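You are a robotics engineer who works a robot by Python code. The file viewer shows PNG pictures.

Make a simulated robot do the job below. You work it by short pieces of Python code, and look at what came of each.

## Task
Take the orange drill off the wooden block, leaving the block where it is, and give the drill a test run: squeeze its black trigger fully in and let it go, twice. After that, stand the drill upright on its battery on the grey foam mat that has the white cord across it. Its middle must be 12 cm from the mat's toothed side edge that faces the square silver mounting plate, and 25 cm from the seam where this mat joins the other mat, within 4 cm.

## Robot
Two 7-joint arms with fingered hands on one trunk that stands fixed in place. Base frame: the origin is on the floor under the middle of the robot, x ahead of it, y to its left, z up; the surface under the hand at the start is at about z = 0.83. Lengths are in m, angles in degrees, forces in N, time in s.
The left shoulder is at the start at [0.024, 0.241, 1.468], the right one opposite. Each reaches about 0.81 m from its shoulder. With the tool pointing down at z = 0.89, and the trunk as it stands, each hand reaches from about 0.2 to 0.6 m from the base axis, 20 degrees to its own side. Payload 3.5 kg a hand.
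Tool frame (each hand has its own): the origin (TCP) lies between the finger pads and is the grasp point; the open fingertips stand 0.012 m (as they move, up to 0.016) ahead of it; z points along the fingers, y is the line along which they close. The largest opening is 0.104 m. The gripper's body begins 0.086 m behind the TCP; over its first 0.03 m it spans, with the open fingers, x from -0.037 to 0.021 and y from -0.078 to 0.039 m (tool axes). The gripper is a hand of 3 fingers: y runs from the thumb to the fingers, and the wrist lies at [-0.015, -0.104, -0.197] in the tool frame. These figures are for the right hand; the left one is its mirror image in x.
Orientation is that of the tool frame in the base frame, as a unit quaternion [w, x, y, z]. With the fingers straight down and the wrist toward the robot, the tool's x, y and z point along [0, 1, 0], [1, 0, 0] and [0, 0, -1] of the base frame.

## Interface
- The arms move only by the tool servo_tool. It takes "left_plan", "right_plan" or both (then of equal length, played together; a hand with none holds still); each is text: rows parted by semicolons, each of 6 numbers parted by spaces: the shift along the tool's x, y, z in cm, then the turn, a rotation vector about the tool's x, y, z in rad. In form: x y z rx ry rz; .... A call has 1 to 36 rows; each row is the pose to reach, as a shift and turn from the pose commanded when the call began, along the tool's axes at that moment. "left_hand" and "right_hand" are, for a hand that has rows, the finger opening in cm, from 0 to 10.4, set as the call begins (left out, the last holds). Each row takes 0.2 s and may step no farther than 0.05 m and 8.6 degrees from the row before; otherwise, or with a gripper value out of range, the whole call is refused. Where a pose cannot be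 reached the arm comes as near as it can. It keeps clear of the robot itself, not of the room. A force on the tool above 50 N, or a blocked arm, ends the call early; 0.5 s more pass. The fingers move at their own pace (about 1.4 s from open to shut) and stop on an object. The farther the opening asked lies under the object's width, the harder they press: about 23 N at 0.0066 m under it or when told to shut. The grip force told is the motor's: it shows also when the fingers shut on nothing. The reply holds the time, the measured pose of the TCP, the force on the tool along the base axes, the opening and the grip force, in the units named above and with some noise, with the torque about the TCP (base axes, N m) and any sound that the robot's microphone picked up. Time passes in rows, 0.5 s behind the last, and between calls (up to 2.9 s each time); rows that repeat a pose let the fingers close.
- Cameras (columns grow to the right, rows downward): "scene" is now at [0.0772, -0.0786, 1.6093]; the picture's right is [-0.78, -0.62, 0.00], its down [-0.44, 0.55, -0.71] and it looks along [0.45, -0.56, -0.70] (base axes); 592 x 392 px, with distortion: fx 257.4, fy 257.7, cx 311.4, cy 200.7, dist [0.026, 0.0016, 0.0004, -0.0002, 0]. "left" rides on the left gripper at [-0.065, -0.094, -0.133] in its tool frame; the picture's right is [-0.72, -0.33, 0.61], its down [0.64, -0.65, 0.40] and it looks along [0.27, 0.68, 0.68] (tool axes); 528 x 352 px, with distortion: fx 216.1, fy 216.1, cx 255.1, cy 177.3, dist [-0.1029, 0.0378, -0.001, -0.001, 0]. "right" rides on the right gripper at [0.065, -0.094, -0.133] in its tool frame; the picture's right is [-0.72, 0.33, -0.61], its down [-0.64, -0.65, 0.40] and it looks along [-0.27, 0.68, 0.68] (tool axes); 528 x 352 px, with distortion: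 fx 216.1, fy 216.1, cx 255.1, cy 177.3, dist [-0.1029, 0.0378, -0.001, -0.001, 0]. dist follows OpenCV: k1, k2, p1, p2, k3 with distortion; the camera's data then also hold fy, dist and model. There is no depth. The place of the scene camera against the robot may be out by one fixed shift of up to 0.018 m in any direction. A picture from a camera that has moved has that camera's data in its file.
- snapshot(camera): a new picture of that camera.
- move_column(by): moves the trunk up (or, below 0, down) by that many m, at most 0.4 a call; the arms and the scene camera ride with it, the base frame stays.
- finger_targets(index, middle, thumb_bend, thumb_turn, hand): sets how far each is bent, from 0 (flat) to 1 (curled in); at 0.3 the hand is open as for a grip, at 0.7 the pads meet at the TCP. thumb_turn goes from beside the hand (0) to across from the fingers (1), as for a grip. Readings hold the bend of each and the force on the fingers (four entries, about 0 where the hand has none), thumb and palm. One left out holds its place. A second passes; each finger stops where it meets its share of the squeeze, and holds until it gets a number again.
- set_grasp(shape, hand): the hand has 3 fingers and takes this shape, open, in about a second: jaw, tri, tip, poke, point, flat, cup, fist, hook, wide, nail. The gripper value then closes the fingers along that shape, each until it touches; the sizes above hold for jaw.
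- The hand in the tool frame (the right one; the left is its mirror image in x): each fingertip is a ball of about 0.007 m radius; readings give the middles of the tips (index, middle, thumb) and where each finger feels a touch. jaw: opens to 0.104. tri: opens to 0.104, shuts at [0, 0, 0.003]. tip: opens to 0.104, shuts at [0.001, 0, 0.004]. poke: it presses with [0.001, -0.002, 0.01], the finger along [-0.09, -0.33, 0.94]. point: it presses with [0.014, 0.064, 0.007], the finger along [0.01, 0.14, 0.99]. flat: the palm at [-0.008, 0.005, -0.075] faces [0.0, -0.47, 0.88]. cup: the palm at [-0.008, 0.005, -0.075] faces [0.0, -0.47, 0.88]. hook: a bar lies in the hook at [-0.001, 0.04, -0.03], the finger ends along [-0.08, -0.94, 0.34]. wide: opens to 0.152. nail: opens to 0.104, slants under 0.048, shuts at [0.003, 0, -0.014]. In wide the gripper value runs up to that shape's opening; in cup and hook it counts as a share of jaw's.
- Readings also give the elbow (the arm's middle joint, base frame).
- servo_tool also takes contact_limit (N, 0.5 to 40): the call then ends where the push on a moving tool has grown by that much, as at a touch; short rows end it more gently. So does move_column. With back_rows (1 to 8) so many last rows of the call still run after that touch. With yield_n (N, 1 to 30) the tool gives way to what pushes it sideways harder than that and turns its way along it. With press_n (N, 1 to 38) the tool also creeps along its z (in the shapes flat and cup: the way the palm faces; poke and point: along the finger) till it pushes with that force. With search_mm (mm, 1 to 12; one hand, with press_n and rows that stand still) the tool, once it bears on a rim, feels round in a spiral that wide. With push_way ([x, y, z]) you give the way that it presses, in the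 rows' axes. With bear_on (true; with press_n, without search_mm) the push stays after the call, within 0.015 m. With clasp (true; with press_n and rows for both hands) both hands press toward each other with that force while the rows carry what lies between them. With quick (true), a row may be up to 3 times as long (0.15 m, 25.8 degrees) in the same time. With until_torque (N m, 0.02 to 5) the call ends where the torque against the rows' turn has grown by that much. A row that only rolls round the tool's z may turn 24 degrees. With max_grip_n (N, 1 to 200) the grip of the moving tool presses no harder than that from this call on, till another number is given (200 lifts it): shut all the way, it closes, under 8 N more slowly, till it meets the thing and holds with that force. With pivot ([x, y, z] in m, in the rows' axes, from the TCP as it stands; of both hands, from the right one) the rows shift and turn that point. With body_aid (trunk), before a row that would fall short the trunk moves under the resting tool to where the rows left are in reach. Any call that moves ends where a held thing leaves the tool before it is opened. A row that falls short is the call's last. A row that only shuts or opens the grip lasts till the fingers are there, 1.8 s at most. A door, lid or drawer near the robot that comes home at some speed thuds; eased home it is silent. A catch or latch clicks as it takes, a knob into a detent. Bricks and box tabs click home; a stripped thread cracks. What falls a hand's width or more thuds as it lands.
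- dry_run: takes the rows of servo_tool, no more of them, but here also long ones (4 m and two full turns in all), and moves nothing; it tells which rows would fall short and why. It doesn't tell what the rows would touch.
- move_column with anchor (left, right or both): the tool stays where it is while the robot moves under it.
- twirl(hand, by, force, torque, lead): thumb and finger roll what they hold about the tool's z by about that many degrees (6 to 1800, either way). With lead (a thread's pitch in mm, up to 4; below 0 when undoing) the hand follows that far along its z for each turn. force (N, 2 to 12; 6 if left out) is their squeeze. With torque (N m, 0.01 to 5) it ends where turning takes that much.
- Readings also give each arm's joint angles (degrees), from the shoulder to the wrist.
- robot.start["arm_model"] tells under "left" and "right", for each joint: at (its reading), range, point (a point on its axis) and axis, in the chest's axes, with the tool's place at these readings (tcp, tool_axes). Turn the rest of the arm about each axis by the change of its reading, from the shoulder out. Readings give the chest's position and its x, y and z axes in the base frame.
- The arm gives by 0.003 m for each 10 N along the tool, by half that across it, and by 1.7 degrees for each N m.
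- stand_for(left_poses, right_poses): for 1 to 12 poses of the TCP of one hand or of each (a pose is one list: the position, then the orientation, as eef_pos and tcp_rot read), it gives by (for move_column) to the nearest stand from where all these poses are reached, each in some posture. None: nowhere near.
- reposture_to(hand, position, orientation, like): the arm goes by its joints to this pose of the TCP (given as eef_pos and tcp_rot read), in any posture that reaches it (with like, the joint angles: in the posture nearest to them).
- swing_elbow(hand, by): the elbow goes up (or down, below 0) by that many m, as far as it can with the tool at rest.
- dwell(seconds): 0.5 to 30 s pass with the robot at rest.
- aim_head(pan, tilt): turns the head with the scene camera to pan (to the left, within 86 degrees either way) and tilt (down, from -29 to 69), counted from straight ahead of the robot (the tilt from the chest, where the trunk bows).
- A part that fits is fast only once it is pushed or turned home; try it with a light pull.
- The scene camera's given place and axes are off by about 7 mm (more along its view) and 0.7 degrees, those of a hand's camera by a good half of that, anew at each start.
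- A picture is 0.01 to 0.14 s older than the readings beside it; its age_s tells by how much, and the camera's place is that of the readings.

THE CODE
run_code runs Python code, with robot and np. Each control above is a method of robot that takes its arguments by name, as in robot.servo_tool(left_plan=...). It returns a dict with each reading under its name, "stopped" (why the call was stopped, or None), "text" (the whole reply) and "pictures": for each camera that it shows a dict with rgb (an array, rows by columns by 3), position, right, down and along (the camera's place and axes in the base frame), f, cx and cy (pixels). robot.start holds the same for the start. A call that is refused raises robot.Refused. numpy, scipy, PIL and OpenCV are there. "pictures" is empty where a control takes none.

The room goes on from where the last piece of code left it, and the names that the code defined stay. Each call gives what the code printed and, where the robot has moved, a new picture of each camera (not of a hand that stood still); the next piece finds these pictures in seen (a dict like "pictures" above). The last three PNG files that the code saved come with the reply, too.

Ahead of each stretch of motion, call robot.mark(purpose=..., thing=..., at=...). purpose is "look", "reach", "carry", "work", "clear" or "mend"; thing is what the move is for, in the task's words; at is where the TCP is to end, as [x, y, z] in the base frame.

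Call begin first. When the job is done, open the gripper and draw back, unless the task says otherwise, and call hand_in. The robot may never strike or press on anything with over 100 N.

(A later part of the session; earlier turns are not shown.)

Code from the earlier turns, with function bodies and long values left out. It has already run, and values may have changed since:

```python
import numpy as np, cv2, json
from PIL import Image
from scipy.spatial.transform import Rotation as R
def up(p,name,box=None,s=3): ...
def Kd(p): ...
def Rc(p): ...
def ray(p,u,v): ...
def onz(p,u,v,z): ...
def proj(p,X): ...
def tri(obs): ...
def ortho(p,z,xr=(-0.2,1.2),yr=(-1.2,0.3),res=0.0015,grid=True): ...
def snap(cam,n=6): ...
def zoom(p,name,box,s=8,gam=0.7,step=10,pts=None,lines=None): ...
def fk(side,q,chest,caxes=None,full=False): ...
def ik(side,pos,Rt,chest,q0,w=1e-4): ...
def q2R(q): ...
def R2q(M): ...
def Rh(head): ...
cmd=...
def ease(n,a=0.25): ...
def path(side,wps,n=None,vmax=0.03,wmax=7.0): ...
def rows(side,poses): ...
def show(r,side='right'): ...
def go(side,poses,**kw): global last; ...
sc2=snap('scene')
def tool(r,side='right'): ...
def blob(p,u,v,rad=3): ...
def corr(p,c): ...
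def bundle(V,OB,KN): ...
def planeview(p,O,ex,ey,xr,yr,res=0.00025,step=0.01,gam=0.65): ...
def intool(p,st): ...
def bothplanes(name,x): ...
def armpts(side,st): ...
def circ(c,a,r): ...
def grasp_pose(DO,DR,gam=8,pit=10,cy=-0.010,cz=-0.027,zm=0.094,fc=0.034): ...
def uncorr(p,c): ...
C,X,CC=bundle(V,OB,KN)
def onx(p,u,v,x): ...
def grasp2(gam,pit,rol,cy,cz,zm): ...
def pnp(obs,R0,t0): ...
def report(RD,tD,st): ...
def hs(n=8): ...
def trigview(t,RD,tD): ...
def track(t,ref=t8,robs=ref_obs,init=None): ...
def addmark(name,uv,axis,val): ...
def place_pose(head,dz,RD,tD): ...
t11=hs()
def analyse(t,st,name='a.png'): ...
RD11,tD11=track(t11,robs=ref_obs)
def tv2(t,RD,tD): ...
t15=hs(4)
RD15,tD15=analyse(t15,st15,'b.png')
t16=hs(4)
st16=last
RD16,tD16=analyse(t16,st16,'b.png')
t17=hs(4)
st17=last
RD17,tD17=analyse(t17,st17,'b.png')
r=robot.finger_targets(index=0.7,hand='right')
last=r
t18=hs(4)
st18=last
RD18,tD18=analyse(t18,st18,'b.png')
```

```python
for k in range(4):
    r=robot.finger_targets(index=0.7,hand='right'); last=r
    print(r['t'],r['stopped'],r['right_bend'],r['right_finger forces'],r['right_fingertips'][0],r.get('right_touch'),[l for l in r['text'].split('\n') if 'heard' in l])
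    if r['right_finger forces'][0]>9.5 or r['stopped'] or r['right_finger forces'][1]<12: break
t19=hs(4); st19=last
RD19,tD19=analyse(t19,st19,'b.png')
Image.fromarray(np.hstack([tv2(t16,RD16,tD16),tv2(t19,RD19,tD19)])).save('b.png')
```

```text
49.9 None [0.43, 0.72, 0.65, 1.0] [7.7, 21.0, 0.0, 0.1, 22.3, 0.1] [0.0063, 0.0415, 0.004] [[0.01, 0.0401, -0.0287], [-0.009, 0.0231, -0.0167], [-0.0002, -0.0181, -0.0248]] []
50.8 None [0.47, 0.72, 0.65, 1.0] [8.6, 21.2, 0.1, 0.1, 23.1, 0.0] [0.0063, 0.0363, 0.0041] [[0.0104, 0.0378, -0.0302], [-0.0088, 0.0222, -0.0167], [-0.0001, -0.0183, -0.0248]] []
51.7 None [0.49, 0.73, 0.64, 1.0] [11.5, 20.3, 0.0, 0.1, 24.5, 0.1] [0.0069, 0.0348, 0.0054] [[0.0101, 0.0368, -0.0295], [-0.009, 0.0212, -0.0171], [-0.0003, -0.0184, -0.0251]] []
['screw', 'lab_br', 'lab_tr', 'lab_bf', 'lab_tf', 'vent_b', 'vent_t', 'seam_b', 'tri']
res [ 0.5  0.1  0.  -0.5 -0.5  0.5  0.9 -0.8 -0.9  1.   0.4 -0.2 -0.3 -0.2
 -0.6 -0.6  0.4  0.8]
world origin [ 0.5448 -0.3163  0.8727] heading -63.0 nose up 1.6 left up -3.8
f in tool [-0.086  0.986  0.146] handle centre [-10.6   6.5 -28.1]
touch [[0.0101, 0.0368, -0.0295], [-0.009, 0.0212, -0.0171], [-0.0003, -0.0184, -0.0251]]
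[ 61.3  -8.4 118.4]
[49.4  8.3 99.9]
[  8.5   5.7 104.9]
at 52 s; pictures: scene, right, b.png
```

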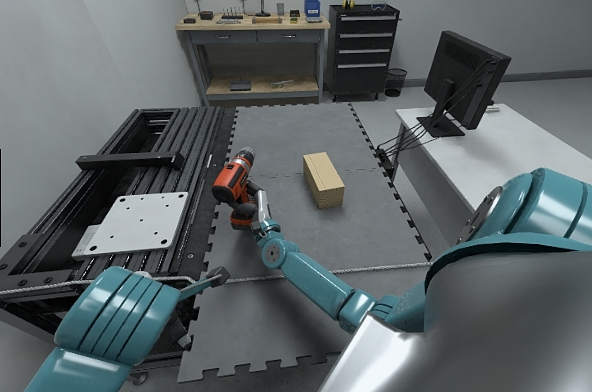

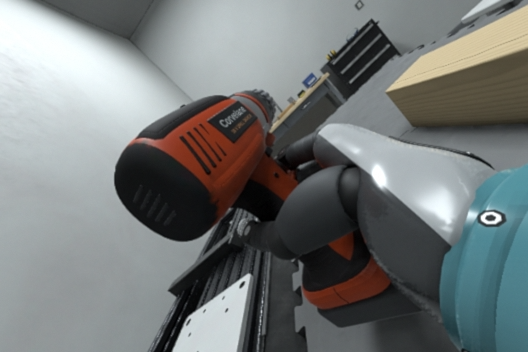

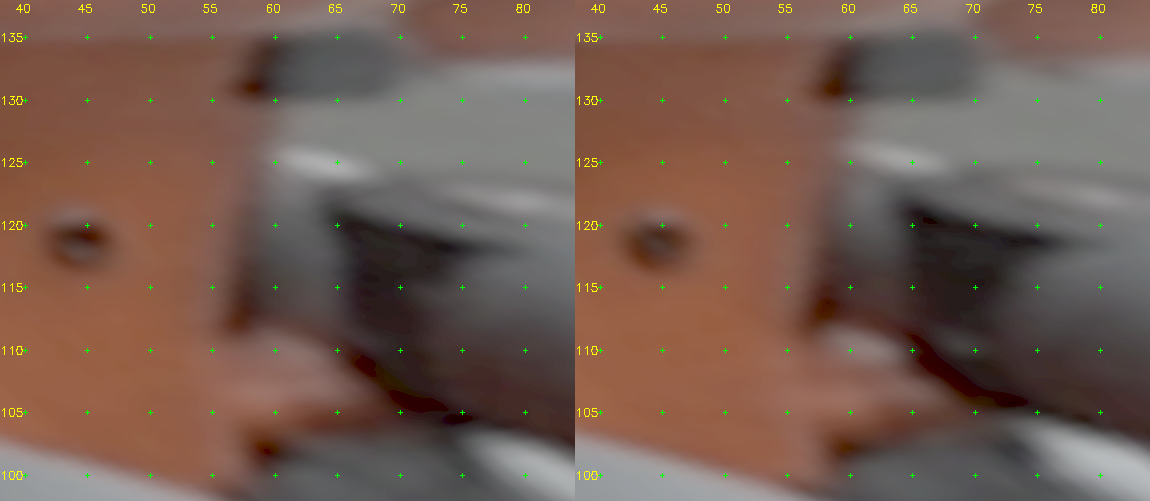

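```python
r=robot.finger_targets(index=0.17,hand='right'); last=r; show(r)
t20=hs(4); st20=last
RD20,tD20=analyse(t20,st20,'b.png')
Image.fromarray(np.hstack([tv2(t11,RD11,tD11),tv2(t20,RD20,tD20)])).save('b.png')
pp,Rp=place_pose(-64,0.0,RD20,tD20)
print(pp,np.degrees(R.from_matrix(cmd['right'][1].T@Rp).as_rotvec()).round(1),'wrist',pp+Rp@np.array([-0.015,-0.104,-0.197]))
for i,(a,b) in enumerate(armpts('right',last)): print(i+1,a.round(3),b.round(2))
```

```text
stopped: None
t: 55.1
right_eef_pos: [0.588, -0.3248, 0.9809]
right_tcp_rot: [-0.08, 0.669, 0.147, 0.724]
right_wrist_force: [0.1, 0.0, -8.4]
right_mean force: [-0.08, -0.12, -8.67]
right_ft_torque: [0.28, -0.15, 0.01]
right_width: 0.0665
right_grip_force: 21.3
right_shape: fingers
right_bend: [0.2, 0.72, 0.65, 1.0]
right_finger forces: [0.0, 23.7, 0.1, 0.0, 18.7, 0.0]
right_fingertips: [[0.0126, 0.0738, -0.0049], [-0.01, 0.0032, -0.0011], [0.0011, -0.0075, -0.0004]]
right_touch: [-, [-0.0107, 0.0234, -0.0181], [-0.0004, -0.0168, -0.0253]]
right_joint angles: [8.7, 4.5, 3.8, 79.2, 53.6, 18.4, 37.8]
right_elbow: [0.0991, -0.269, 1.001]
trunk travel left (down, up): [-0.392, 0.362]
chest position: [0.0254, -0.0002, 1.2977]
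chest axes: [[0.9978, 0.0, -0.0666], [0.0, 1.0, 0.0004], [0.0666, -0.0004, 0.9978]]
head pan, tilt: [-51.5, 44.4]
['screw', 'lab_br', 'lab_tr', 'lab_bf', 'lab_tf', 'vent_b', 'vent_t', 'seam_b', 'tri']
res [ 0.4  0.1 -0.1 -0.6 -0.5  0.4  0.7 -0.6 -0.7  0.9  0.4 -0.2 -0.1 -0.1
 -0.6 -0.6  0.5  0.8]
world origin [ 0.5474 -0.3145  0.8732] heading -63.1 nose up 0.6 left up -1.6
f in tool [-0.103  0.984  0.143] handle centre [-10.6   7.9 -28.5]
touch [None, [-0.0107, 0.0234, -0.0181], [-0.0004, -0.0168, -0.0253]]
[50.2  7.9 98.2]
[  8.6   6.1 104.1]
[ 0.59005636 -0.32286121  0.93375923] [-1.1  1.2  0.7] wrist [ 0.37406771 -0.28458964  0.89211561]
1 [ 0.045 -0.174  1.296] [ 0. -1. -0.]
2 [ 0.045 -0.241  1.296] [-1.    0.   -0.09]
3 [ 0.053 -0.248  1.206] [ 0.08 -0.08 -0.99]
4 [ 0.099 -0.266  0.999] [-0.07 -0.99  0.07]
5 [ 0.185 -0.275  0.962] [ 0.99 -0.08 -0.1 ]
6 [ 0.373 -0.29   0.943] [-0.13 -0.64 -0.76]
7 [ 0.425 -0.308  0.95 ] [ 0.94 -0.32  0.11]
at 55 s; pictures: scene, right, b.png
```

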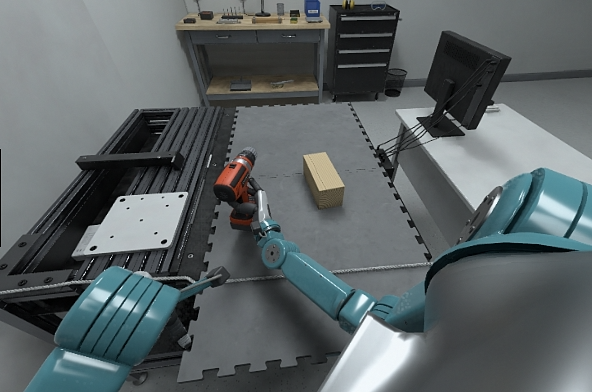

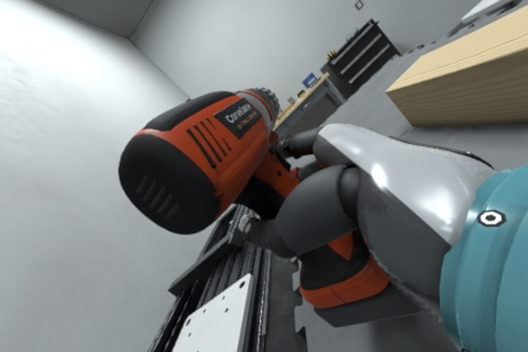

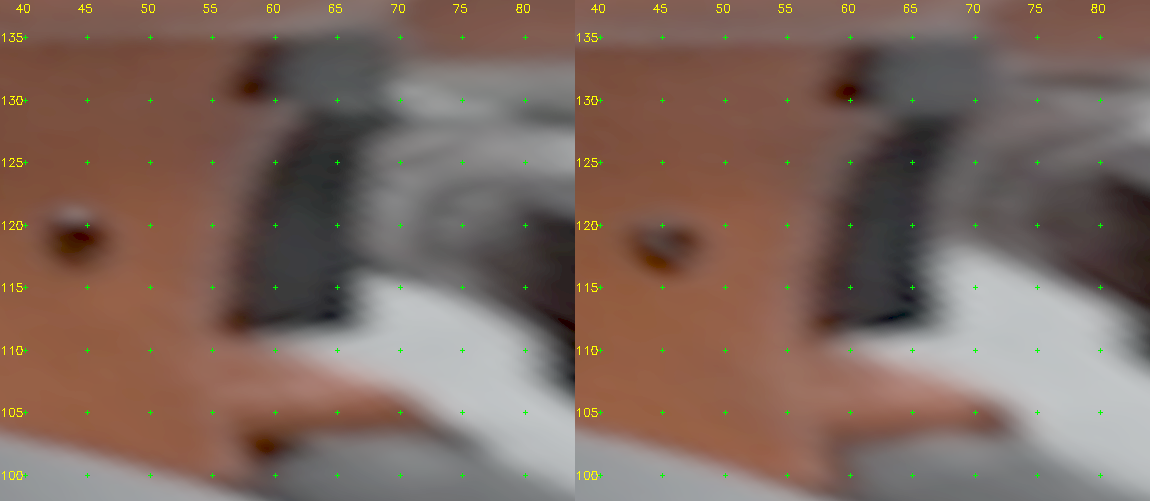

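```python
pp,Rp=place_pose(-63.3,0.0,RD20,tD20)
robot.mark(purpose='carry',thing='orange drill',at=[float(v) for v in pp])
p0,R0=cmd['right']; h0=p0[2]-pp[2]
hsq=[h0-0.002]+list(np.arange(h0-0.0065,0.011,-0.005))+[0.009,0.007,0.0055,0.004,0.0027,0.0014,0.0002,-0.001,-0.002,-0.003,-0.004,-0.005,-0.006,-0.007]
rv=R.from_matrix(R0.T@Rp).as_rotvec(); ps=[]
for i,h in enumerate(hsq):
    s=min(1,(i+1)/6); q=p0+s*(pp-p0); q[2]=pp[2]+h; ps.append((q,R0@R.from_rotvec(s*rv).as_matrix()))
print(len(ps),robot.dry_run(right_plan=rows('right',ps))['text'].split('\n')[0])
r=go('right',ps,contact_limit=6.0)
t21=hs(4); st21=last
RD21,tD21=analyse(t21,st21,'b.png')
sc21=corr(snap('scene'),CC['s'])
zoom(sc21,'b.png',(195,145,325,295),s=7,gam=0.6)
```

```text
22 every row is in reach
stopped: stopped in row 17 (right hand): the force on the tool changed by as much as was asked; the commanded pose now lies on the row's line, as far along as the tool got
t: 59.0
right_eef_pos: [0.5902, -0.3227, 0.9375]
right_tcp_rot: [-0.084, 0.664, 0.14, 0.729]
right_wrist_force: [0.2, -0.6, -7.1]
right_ft_torque: [0.2, -0.12, 0.05]
right_width: 0.0712
right_grip_force: 18.9
right_shape: fingers
right_bend: [0.16, 0.72, 0.65, 1.0]
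right_finger forces: [0.0, 22.5, 0.2, 0.1, 17.6, 0.1]
right_fingertips: [[0.0133, 0.0792, -0.0077], [-0.01, 0.0032, -0.0011], [0.0015, -0.0068, -0.0011]]
right_touch: [-, [-0.0098, 0.023, -0.0182], [-0.0001, -0.017, -0.0252]]
right_joint angles: [12.1, 9.2, -5.1, 65.2, 50.5, 30.5, 50.0]
right_elbow: [0.1153, -0.2852, 1.0063]
right joints allow a turn about the tool's z of: [20.0, -40.0]
trunk travel left (down, up): [-0.392, 0.362]
chest position: [0.0253, -0.0, 1.2977]
chest axes: [[0.9978, 0.0, -0.0665], [0.0, 1.0, 0.0003], [0.0665, -0.0003, 0.9978]]
head pan, tilt: [-51.5, 44.4]
stopped in row 17 (right hand): the force on the tool changed by as much as was asked; the commanded pose now lies on the row's line, as far along as the tool got
['lab_br', 'lab_tr', 'lab_bf', 'lab_tf', 'vent_b', 'vent_t', 'seam_b', 'tri']
res [-0.2 -0.3 -0.  -0.1  0.9 -0.4 -0.2  0.4  0.1  0.5 -0.  -0.6  3.4 -1.6
 -3.8  2.2]
world origin [ 0.555  -0.3075  0.8306] heading -63.3 nose up -0.2 left up 1.5
f in tool [-0.106  0.984  0.143] handle centre [ -9.7   7.4 -27.1]
touch [None, [-0.0098, 0.023, -0.0182], [-0.0001, -0.017, -0.0252]]
[50.2  6.5 97.9]
[  8.8   5.1 103.2]
at 59 s; pictures: scene, right, b.png
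```

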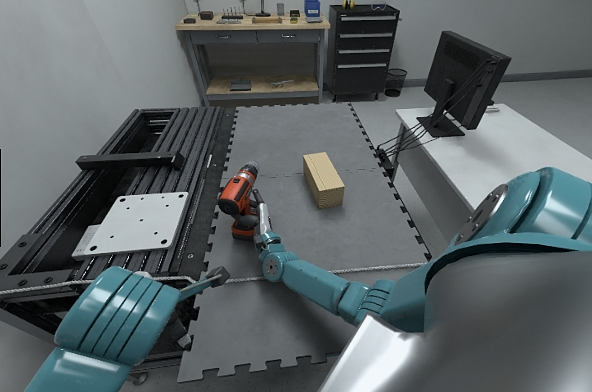

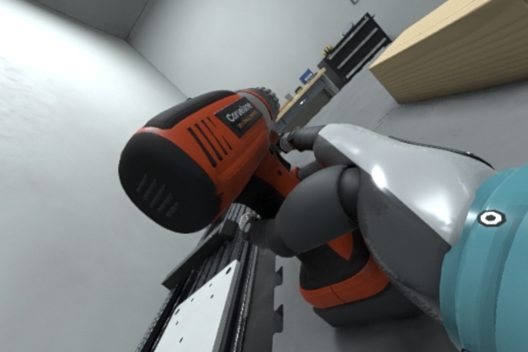

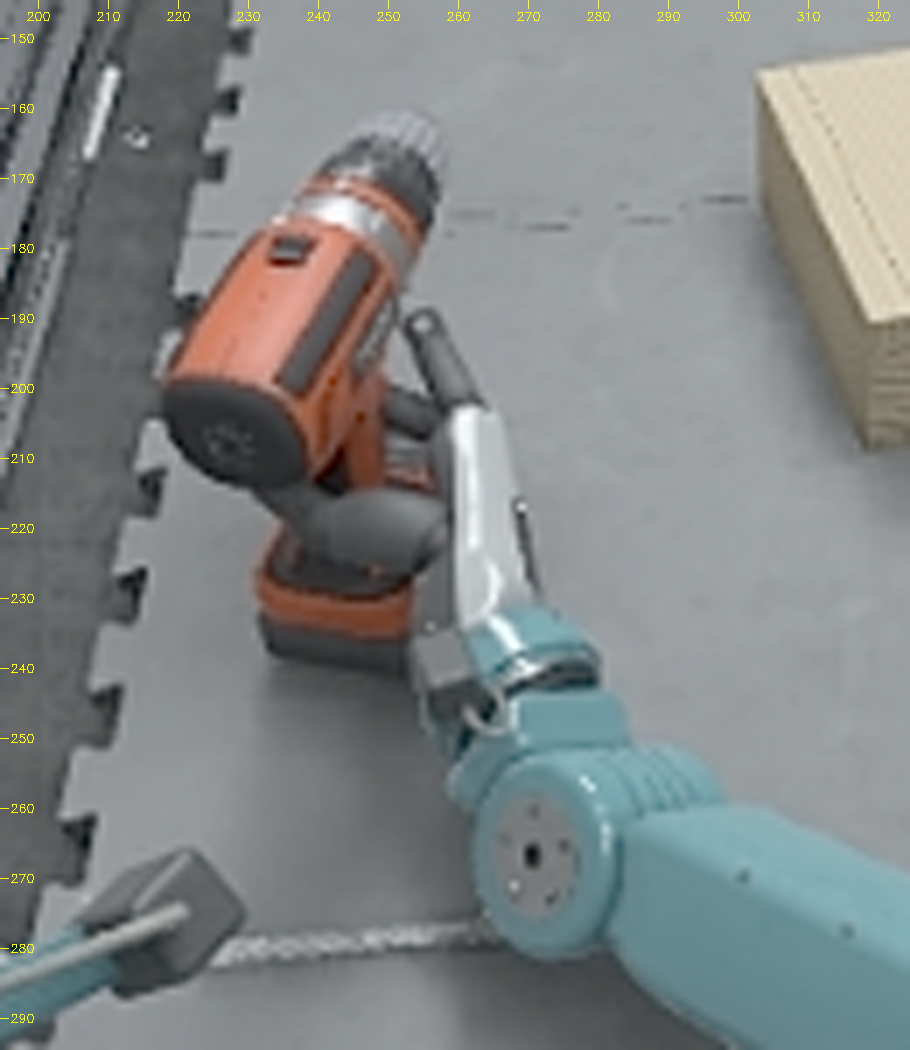

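```python
p0,R0=cmd['right']
ps=[(p0+[0,0,-z],R0) for z in (0.0015,0.003,0.004,0.004,0.004)]
r=go('right',ps)
if r['stopped'] is None and r['right_mean force'][2]>-3.5:
    robot.mark(purpose='clear',thing='orange drill',at=[0.46,-0.38,1.04])
    r=robot.finger_targets(middle=0.24,thumb_bend=0.3,hand='right'); last=r; show(r)
t22=hs(4); st22=last
RD22,tD22=analyse(t22,st22,'b.png')
sc22=corr(snap('scene'),CC['s'])
zoom(sc22,'b.png',(195,145,325,295),s=7,gam=0.6)
```

```text
stopped: None
t: 60.1
right_eef_pos: [0.5899, -0.3231, 0.9353]
right_tcp_rot: [-0.084, 0.662, 0.14, 0.732]
right_wrist_force: [1.0, -0.9, 3.1]
right_mean force: [0.08, 0.51, 1.4]
right_ft_torque: [0.06, 0.06, 0.03]
right_width: 0.0709
right_grip_force: 18.2
right_shape: fingers
right_bend: [0.16, 0.72, 0.65, 1.0]
right_finger forces: [0.0, 19.1, 0.1, 0.0, 17.3, 0.1]
right_fingertips: [[0.0133, 0.0792, -0.0077], [-0.01, 0.0032, -0.0011], [0.0015, -0.0056, -0.0011]]
right_touch: [-, [-0.0094, 0.0238, -0.0194], [0.0008, -0.0171, -0.0252]]
right_joint angles: [12.4, 9.2, -5.5, 64.2, 50.2, 31.5, 50.7]
right_elbow: [0.118, -0.2881, 1.006]
right joints allow a turn about the tool's z of: [20.0, -30.0]
trunk travel left (down, up): [-0.392, 0.362]
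chest position: [0.0232, 0.0007, 1.2977]
chest axes: [[0.9978, 0.0, -0.0658], [0.0, 1.0, -0.0001], [0.0658, 0.0001, 0.9978]]
head pan, tilt: [-51.5, 44.4]
stopped: None
t: 62.0
right_eef_pos: [0.5886, -0.3234, 0.9329]
right_tcp_rot: [-0.085, 0.661, 0.138, 0.733]
right_wrist_force: [-0.5, -0.1, 0.8]
right_mean force: [0.35, 0.11, 0.22]
right_ft_torque: [0.01, 0.01, -0.01]
right_width: 0.1207
right_grip_force: 0.0
right_shape: fingers
right_bend: [0.18, 0.24, 0.24, 1.0]
right_finger forces: [0.0, 0.0, 0.0, 0.0, 0.1, 0.1]
right_fingertips: [[0.0088, 0.0758, -0.0075], [-0.011, 0.0686, 0.0023], [-0.0105, -0.0568, 0.001]]
right_joint angles: [12.7, 9.6, -6.3, 62.9, 49.9, 32.6, 52.1]
right_elbow: [0.1168, -0.2857, 1.0056]
trunk travel left (down, up): [-0.392, 0.362]
chest position: [0.0232, 0.0006, 1.2977]
chest axes: [[0.9978, 0.0, -0.0659], [0.0, 1.0, 0.0], [0.0659, 0.0, 0.9978]]
head pan, tilt: [-51.5, 44.4]
['screw', 'lab_br', 'lab_tr', 'lab_bf', 'lab_tf', 'vent_b', 'vent_t', 'seam_b', 'tri']
res [-16.5   8.7   1.   -1.5   1.6  -0.4   5.4  -3.    4.5  -1.8  -1.1   0.4
   0.2   0.3   6.4  -2.9  -1.1   0.1]
world origin [ 0.5509 -0.3098  0.8303] heading -67.3 nose up -1.7 left up -0.2
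f in tool [-0.126  0.989  0.072] handle centre [ -6.1  10.9 -29. ]
at 62 s; pictures: scene, right, b.png
```

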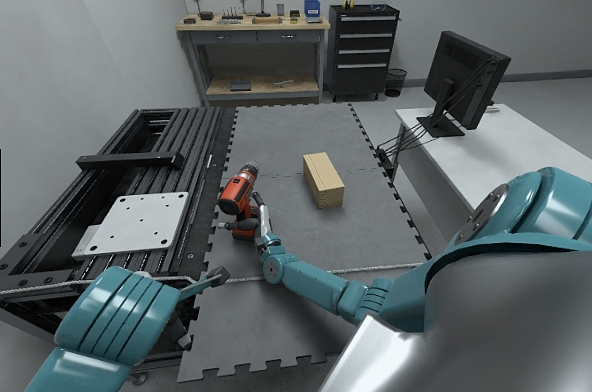

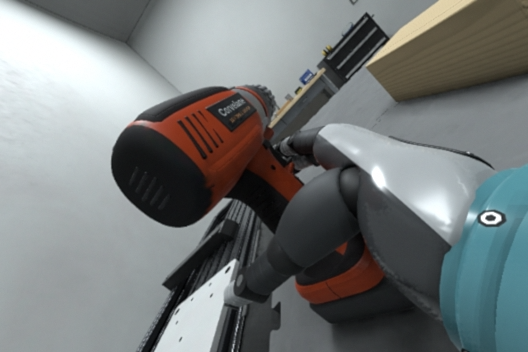

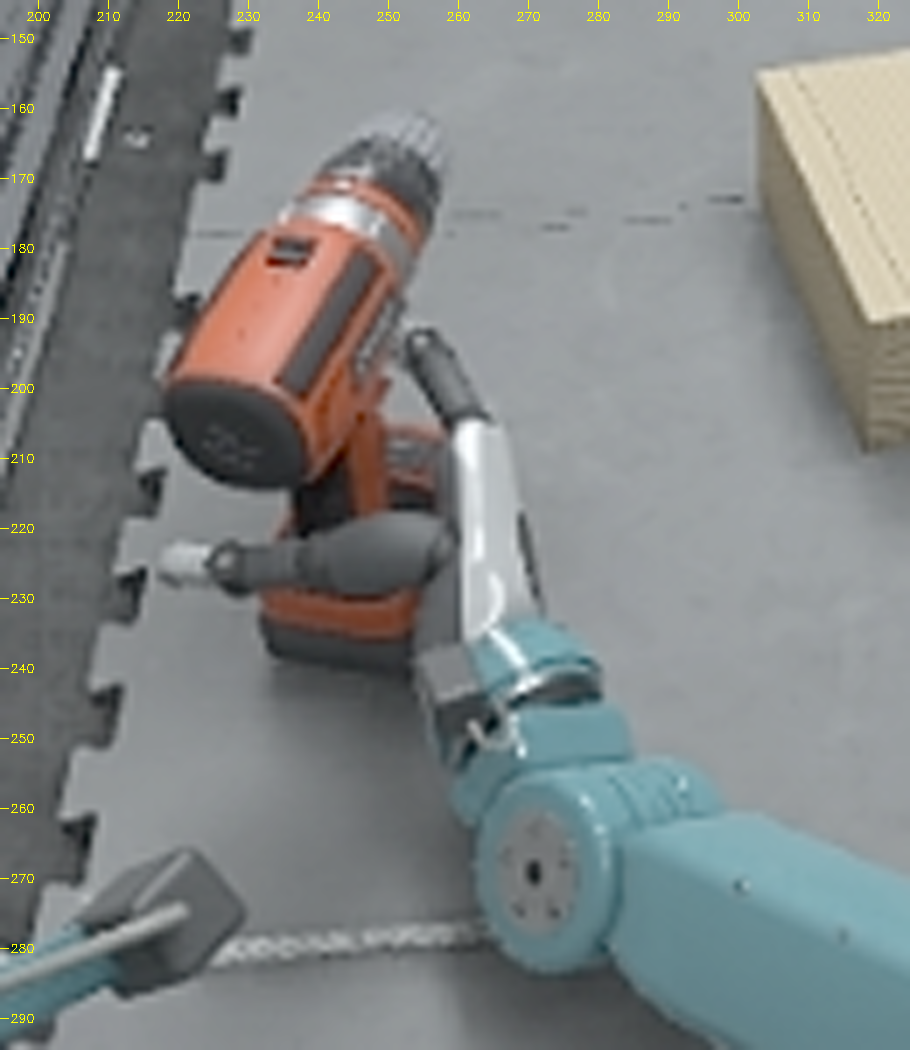

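```python
p0,R0=cmd['right']; zh=R0[:,2].copy(); zh[2]=0; zh/=np.linalg.norm(zh)
w1=p0-0.045*zh+[0,0,0.002]; w2=p0-0.095*zh+[0,0,0.012]; w3=p0-0.15*zh+[0,-0.03,0.11]
ps=path('right',[(w1,R0),(w2,R0),(w3,R0)],vmax=0.02)
dr=robot.dry_run(right_plan=rows('right',ps))['text']; print(len(ps),w3,dr)
print([ (np.dot(p0-q,zh).round(3),(q[2]-p0[2]).round(3)) for q,_ in ps])
if dr.startswith('every row'):
    robot.mark(purpose='clear',thing='orange drill',at=[float(v) for v in w3])
    r=go('right',ps)
    sc23=corr(snap('scene'),CC['s']); r23=corr(snap('right'),CC['r']); st23=last
    zoom(sc23,'a.png',(200,145,300,255),s=9,gam=0.6)
    zoom(r23,'b.png',(130,150,350,352),s=5,gam=0.6)
```

```text
15 [ 0.44793406 -0.40024368  1.0435    ] every row is in reach
right fingertips at the last pose, as now bent (base frame): [[0.462, -0.474, 1.056], [0.471, -0.466, 1.036], [0.431, -0.347, 1.025]]
[(np.float64(0.004), np.float64(0.0)), (np.float64(0.014), np.float64(0.0)), (np.float64(0.029), np.float64(0.001)), (np.float64(0.047), np.float64(0.002)), (np.float64(0.065), np.float64(0.004)), (np.float64(0.083), np.float64(0.008)), (np.float64(0.097), np.float64(0.013)), (np.float64(0.11), np.float64(0.02)), (np.float64(0.121), np.float64(0.031)), (np.float64(0.132), np.float64(0.043)), (np.float64(0.142), np.float64(0.059)), (np.float64(0.15), np.float64(0.076)), (np.float64(0.156), np.float64(0.093)), (np.float64(0.159), np.float64(0.105)), (np.float64(0.16), np.float64(0.11))]
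stopped: None
t: 65.6
right_eef_pos: [0.4469, -0.3997, 1.0413]
right_tcp_rot: [-0.085, 0.661, 0.138, 0.733]
right_wrist_force: [0.1, -0.3, -0.1]
right_ft_torque: [-0.04, 0.04, -0.01]
right_width: 0.1206
right_grip_force: 0.0
right_shape: fingers
right_bend: [0.18, 0.24, 0.31, 1.0]
right_finger forces: [0.0, 0.0, 0.1, 0.0, 0.1, 0.0]
right_fingertips: [[0.0088, 0.0758, -0.0075], [-0.011, 0.0686, 0.0023], [-0.0105, -0.0568, 0.001]]
right_joint angles: [-17.1, 6.8, 19.3, 112.0, 60.6, 4.8, 40.8]
right_elbow: [-0.0387, -0.2853, 1.0086]
right joints allow a turn about the tool's z of: [0.0, -250.0]
trunk travel left (down, up): [-0.392, 0.362]
chest position: [0.0232, 0.0005, 1.2977]
chest axes: [[0.9978, 0.0, -0.0659], [0.0, 1.0, 0.0], [0.0659, 0.0, 0.9978]]
head pan, tilt: [-51.5, 44.4]
at 66 s; pictures: scene, right, a.png, b.png
```

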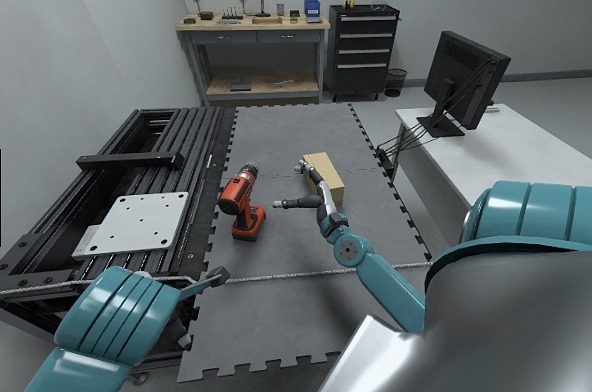

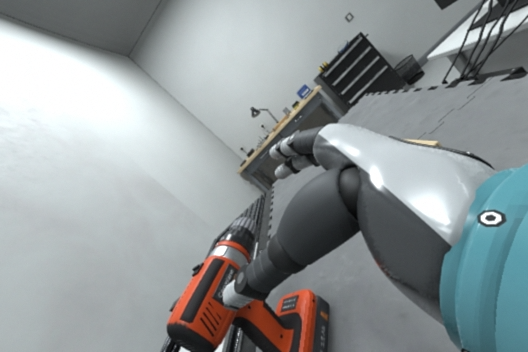

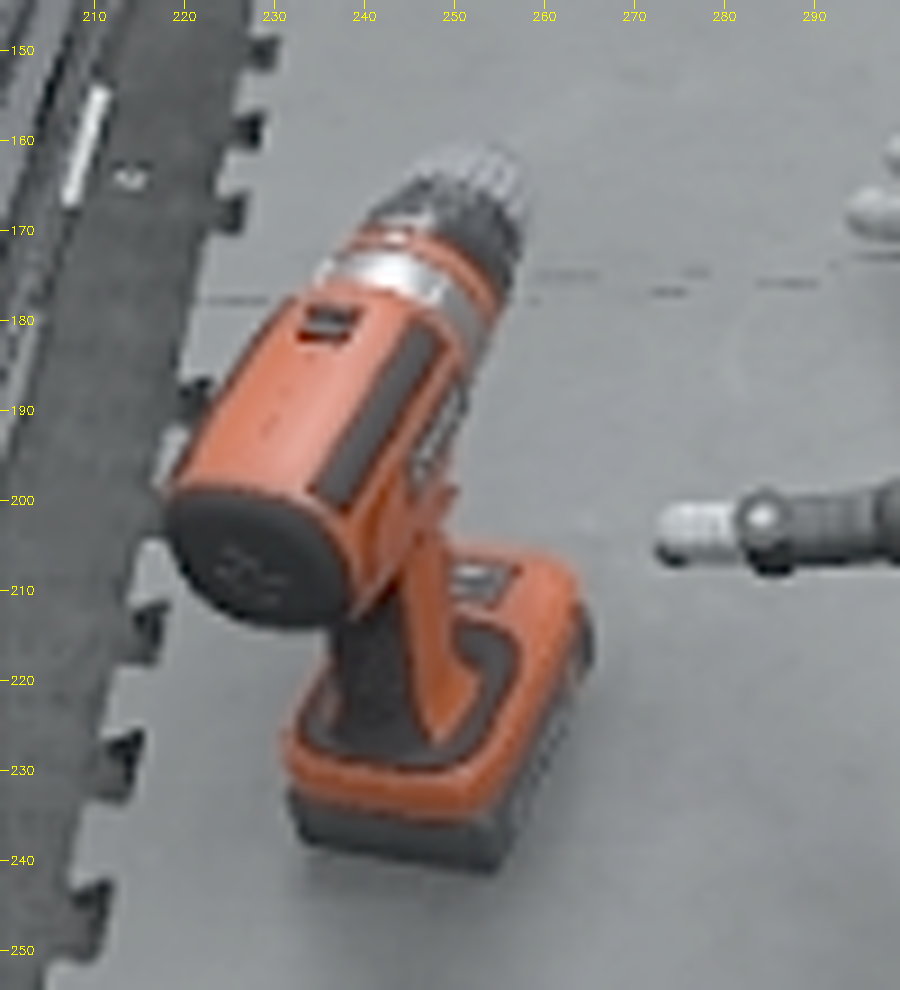

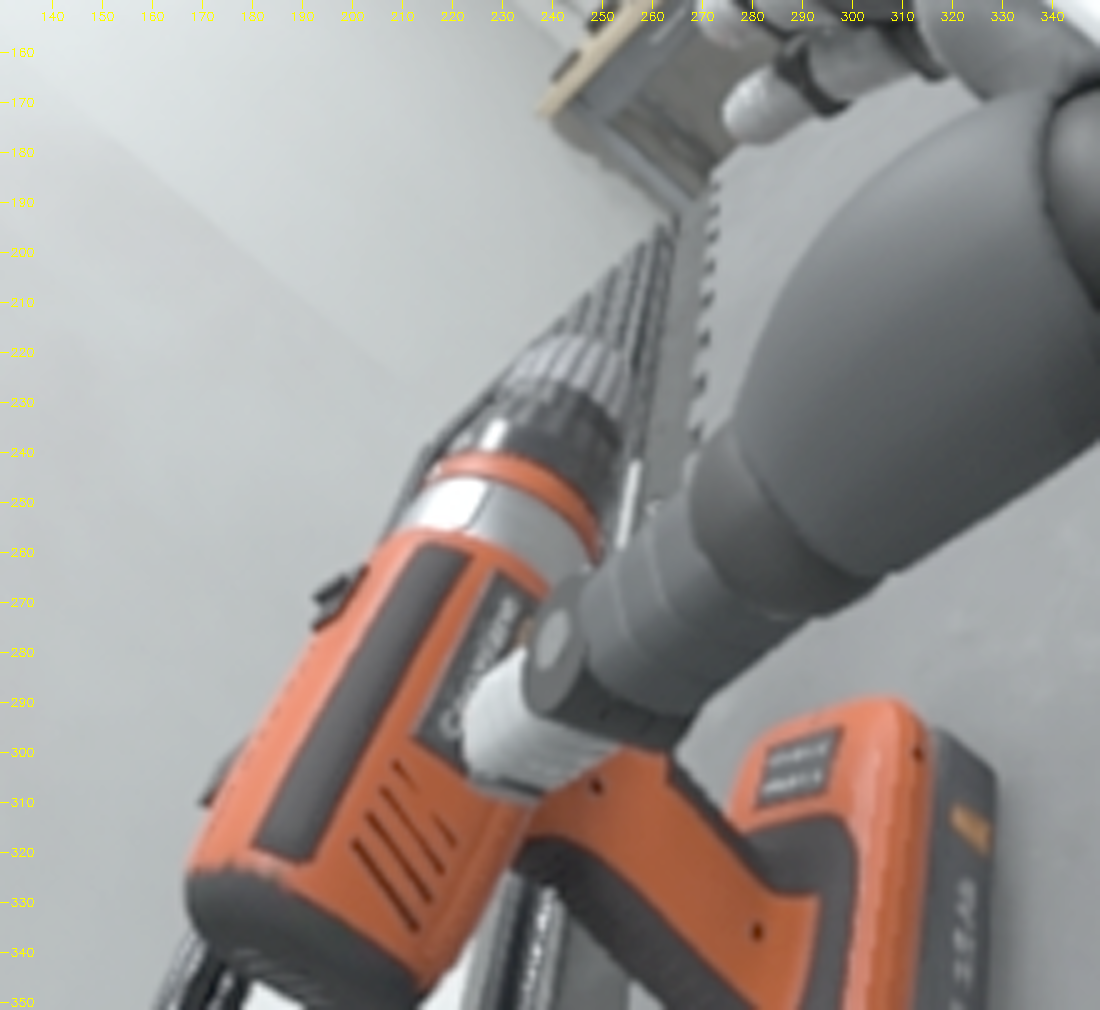

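```python
o=[(sc23,'bat_rr',(254.5,241.3)),(sc23,'bat_rl',(233,238)),(sc23,'cap',(227.3,208.5)),(sc23,'sw',(236,180)),(sc23,'str_b',(238,201.3)),
(r23,'screw',(249,306.8)),(r23,'lab_tr',(212,297)),(r23,'lab_tf',(229.3,263.8)),(r23,'vent_b',(212.8,335.7)),(r23,'vent_t',(200.8,318)),(r23,'blab_fr',(297.7,295)),(r23,'blab_fl',(283.5,299)),(r23,'str_b',(192,321.8)),(r23,'str_t',(179.8,319))]
h=np.radians(-63); Rw,ow=pnp(o,np.array([[np.cos(h),-np.sin(h),0],[np.sin(h),np.cos(h),0],[0,0,1]]),np.array([0.552,-0.31,0.828]))
mid=ow+Rw@np.array([0.055,0,0.1]); e=np.array([0.691,-0.722]); n=np.array([0.722,0.691])
print('origin',ow.round(4),'tilt',np.degrees(np.arccos(Rw[2,2])).round(1),'middle',mid.round(3))
print('to toothed edge (tooth tips, mid, roots)',[round(v-n@mid[:2],3) for v in (0.2993,0.289,0.2794)],'to seam',round(0.908-e@mid[:2],3))
a=sc2['rgb'][140:300,190:440]; b=sc22['rgb'][140:300,190:440]; c=sc23['rgb'][140:300,190:440]
Image.fromarray(cv2.resize(np.vstack([a,b,c]),None,fx=3,fy=3,interpolation=cv2.INTER_CUBIC)).save('a.png')
```

```text
res [-0.2  0.4 -0.2  0.2 -0.4 -0.2 -0.1 -0.6 -0.8  0.5  0.2  0.   0.2 -0.3
 -0.5 -1.3  0.7  0.5 -0.  -0.   0.6 -0.5 -0.5  0.7 -0.2  0.4  0.1 -0.2]
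origin [ 0.5498 -0.3098  0.8295] tilt 0.3 middle [ 0.575 -0.359  0.93 ]
to toothed edge (tooth tips, mid, roots) [np.float64(0.132), np.float64(0.122), np.float64(0.112)] to seam 0.252
at 66 s; pictures: a.png
```

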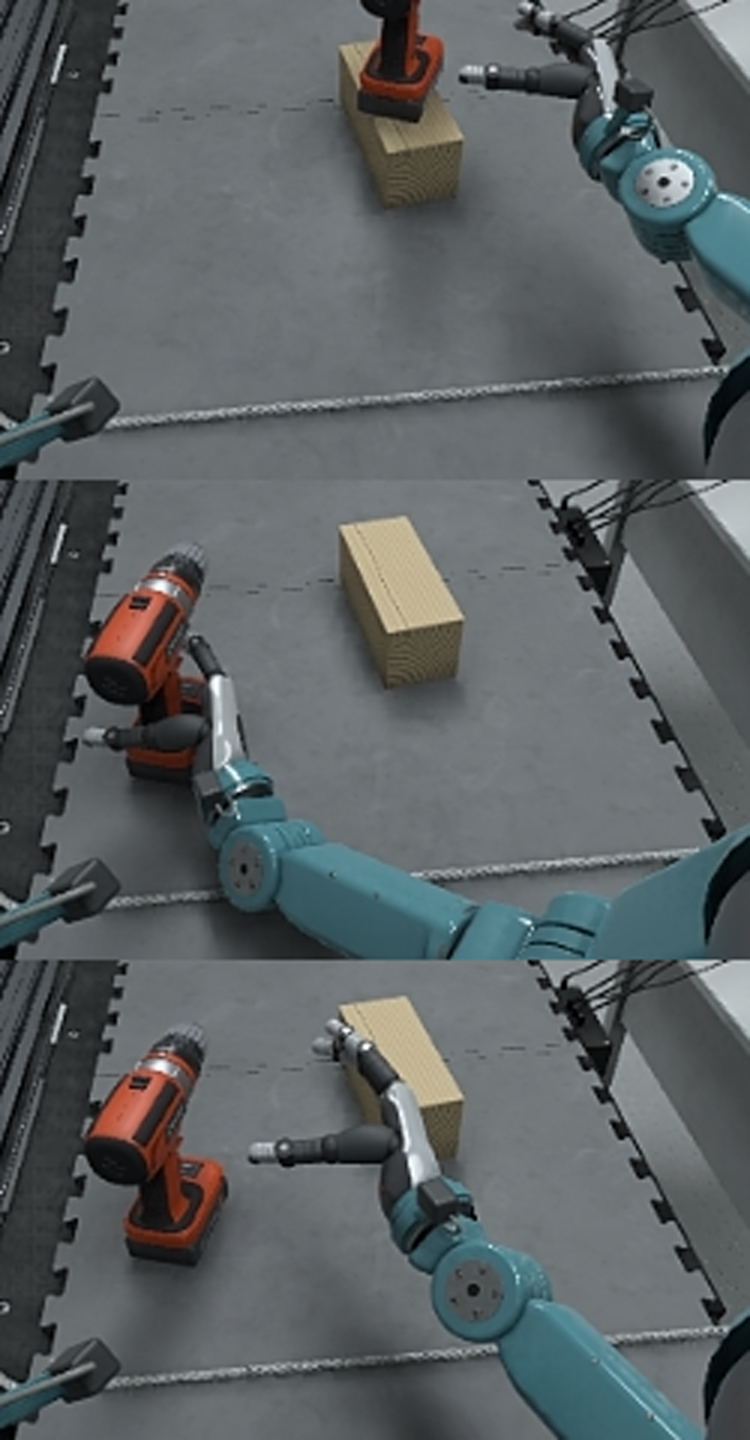

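Request:
hand_in()

```text
Handed in.
```

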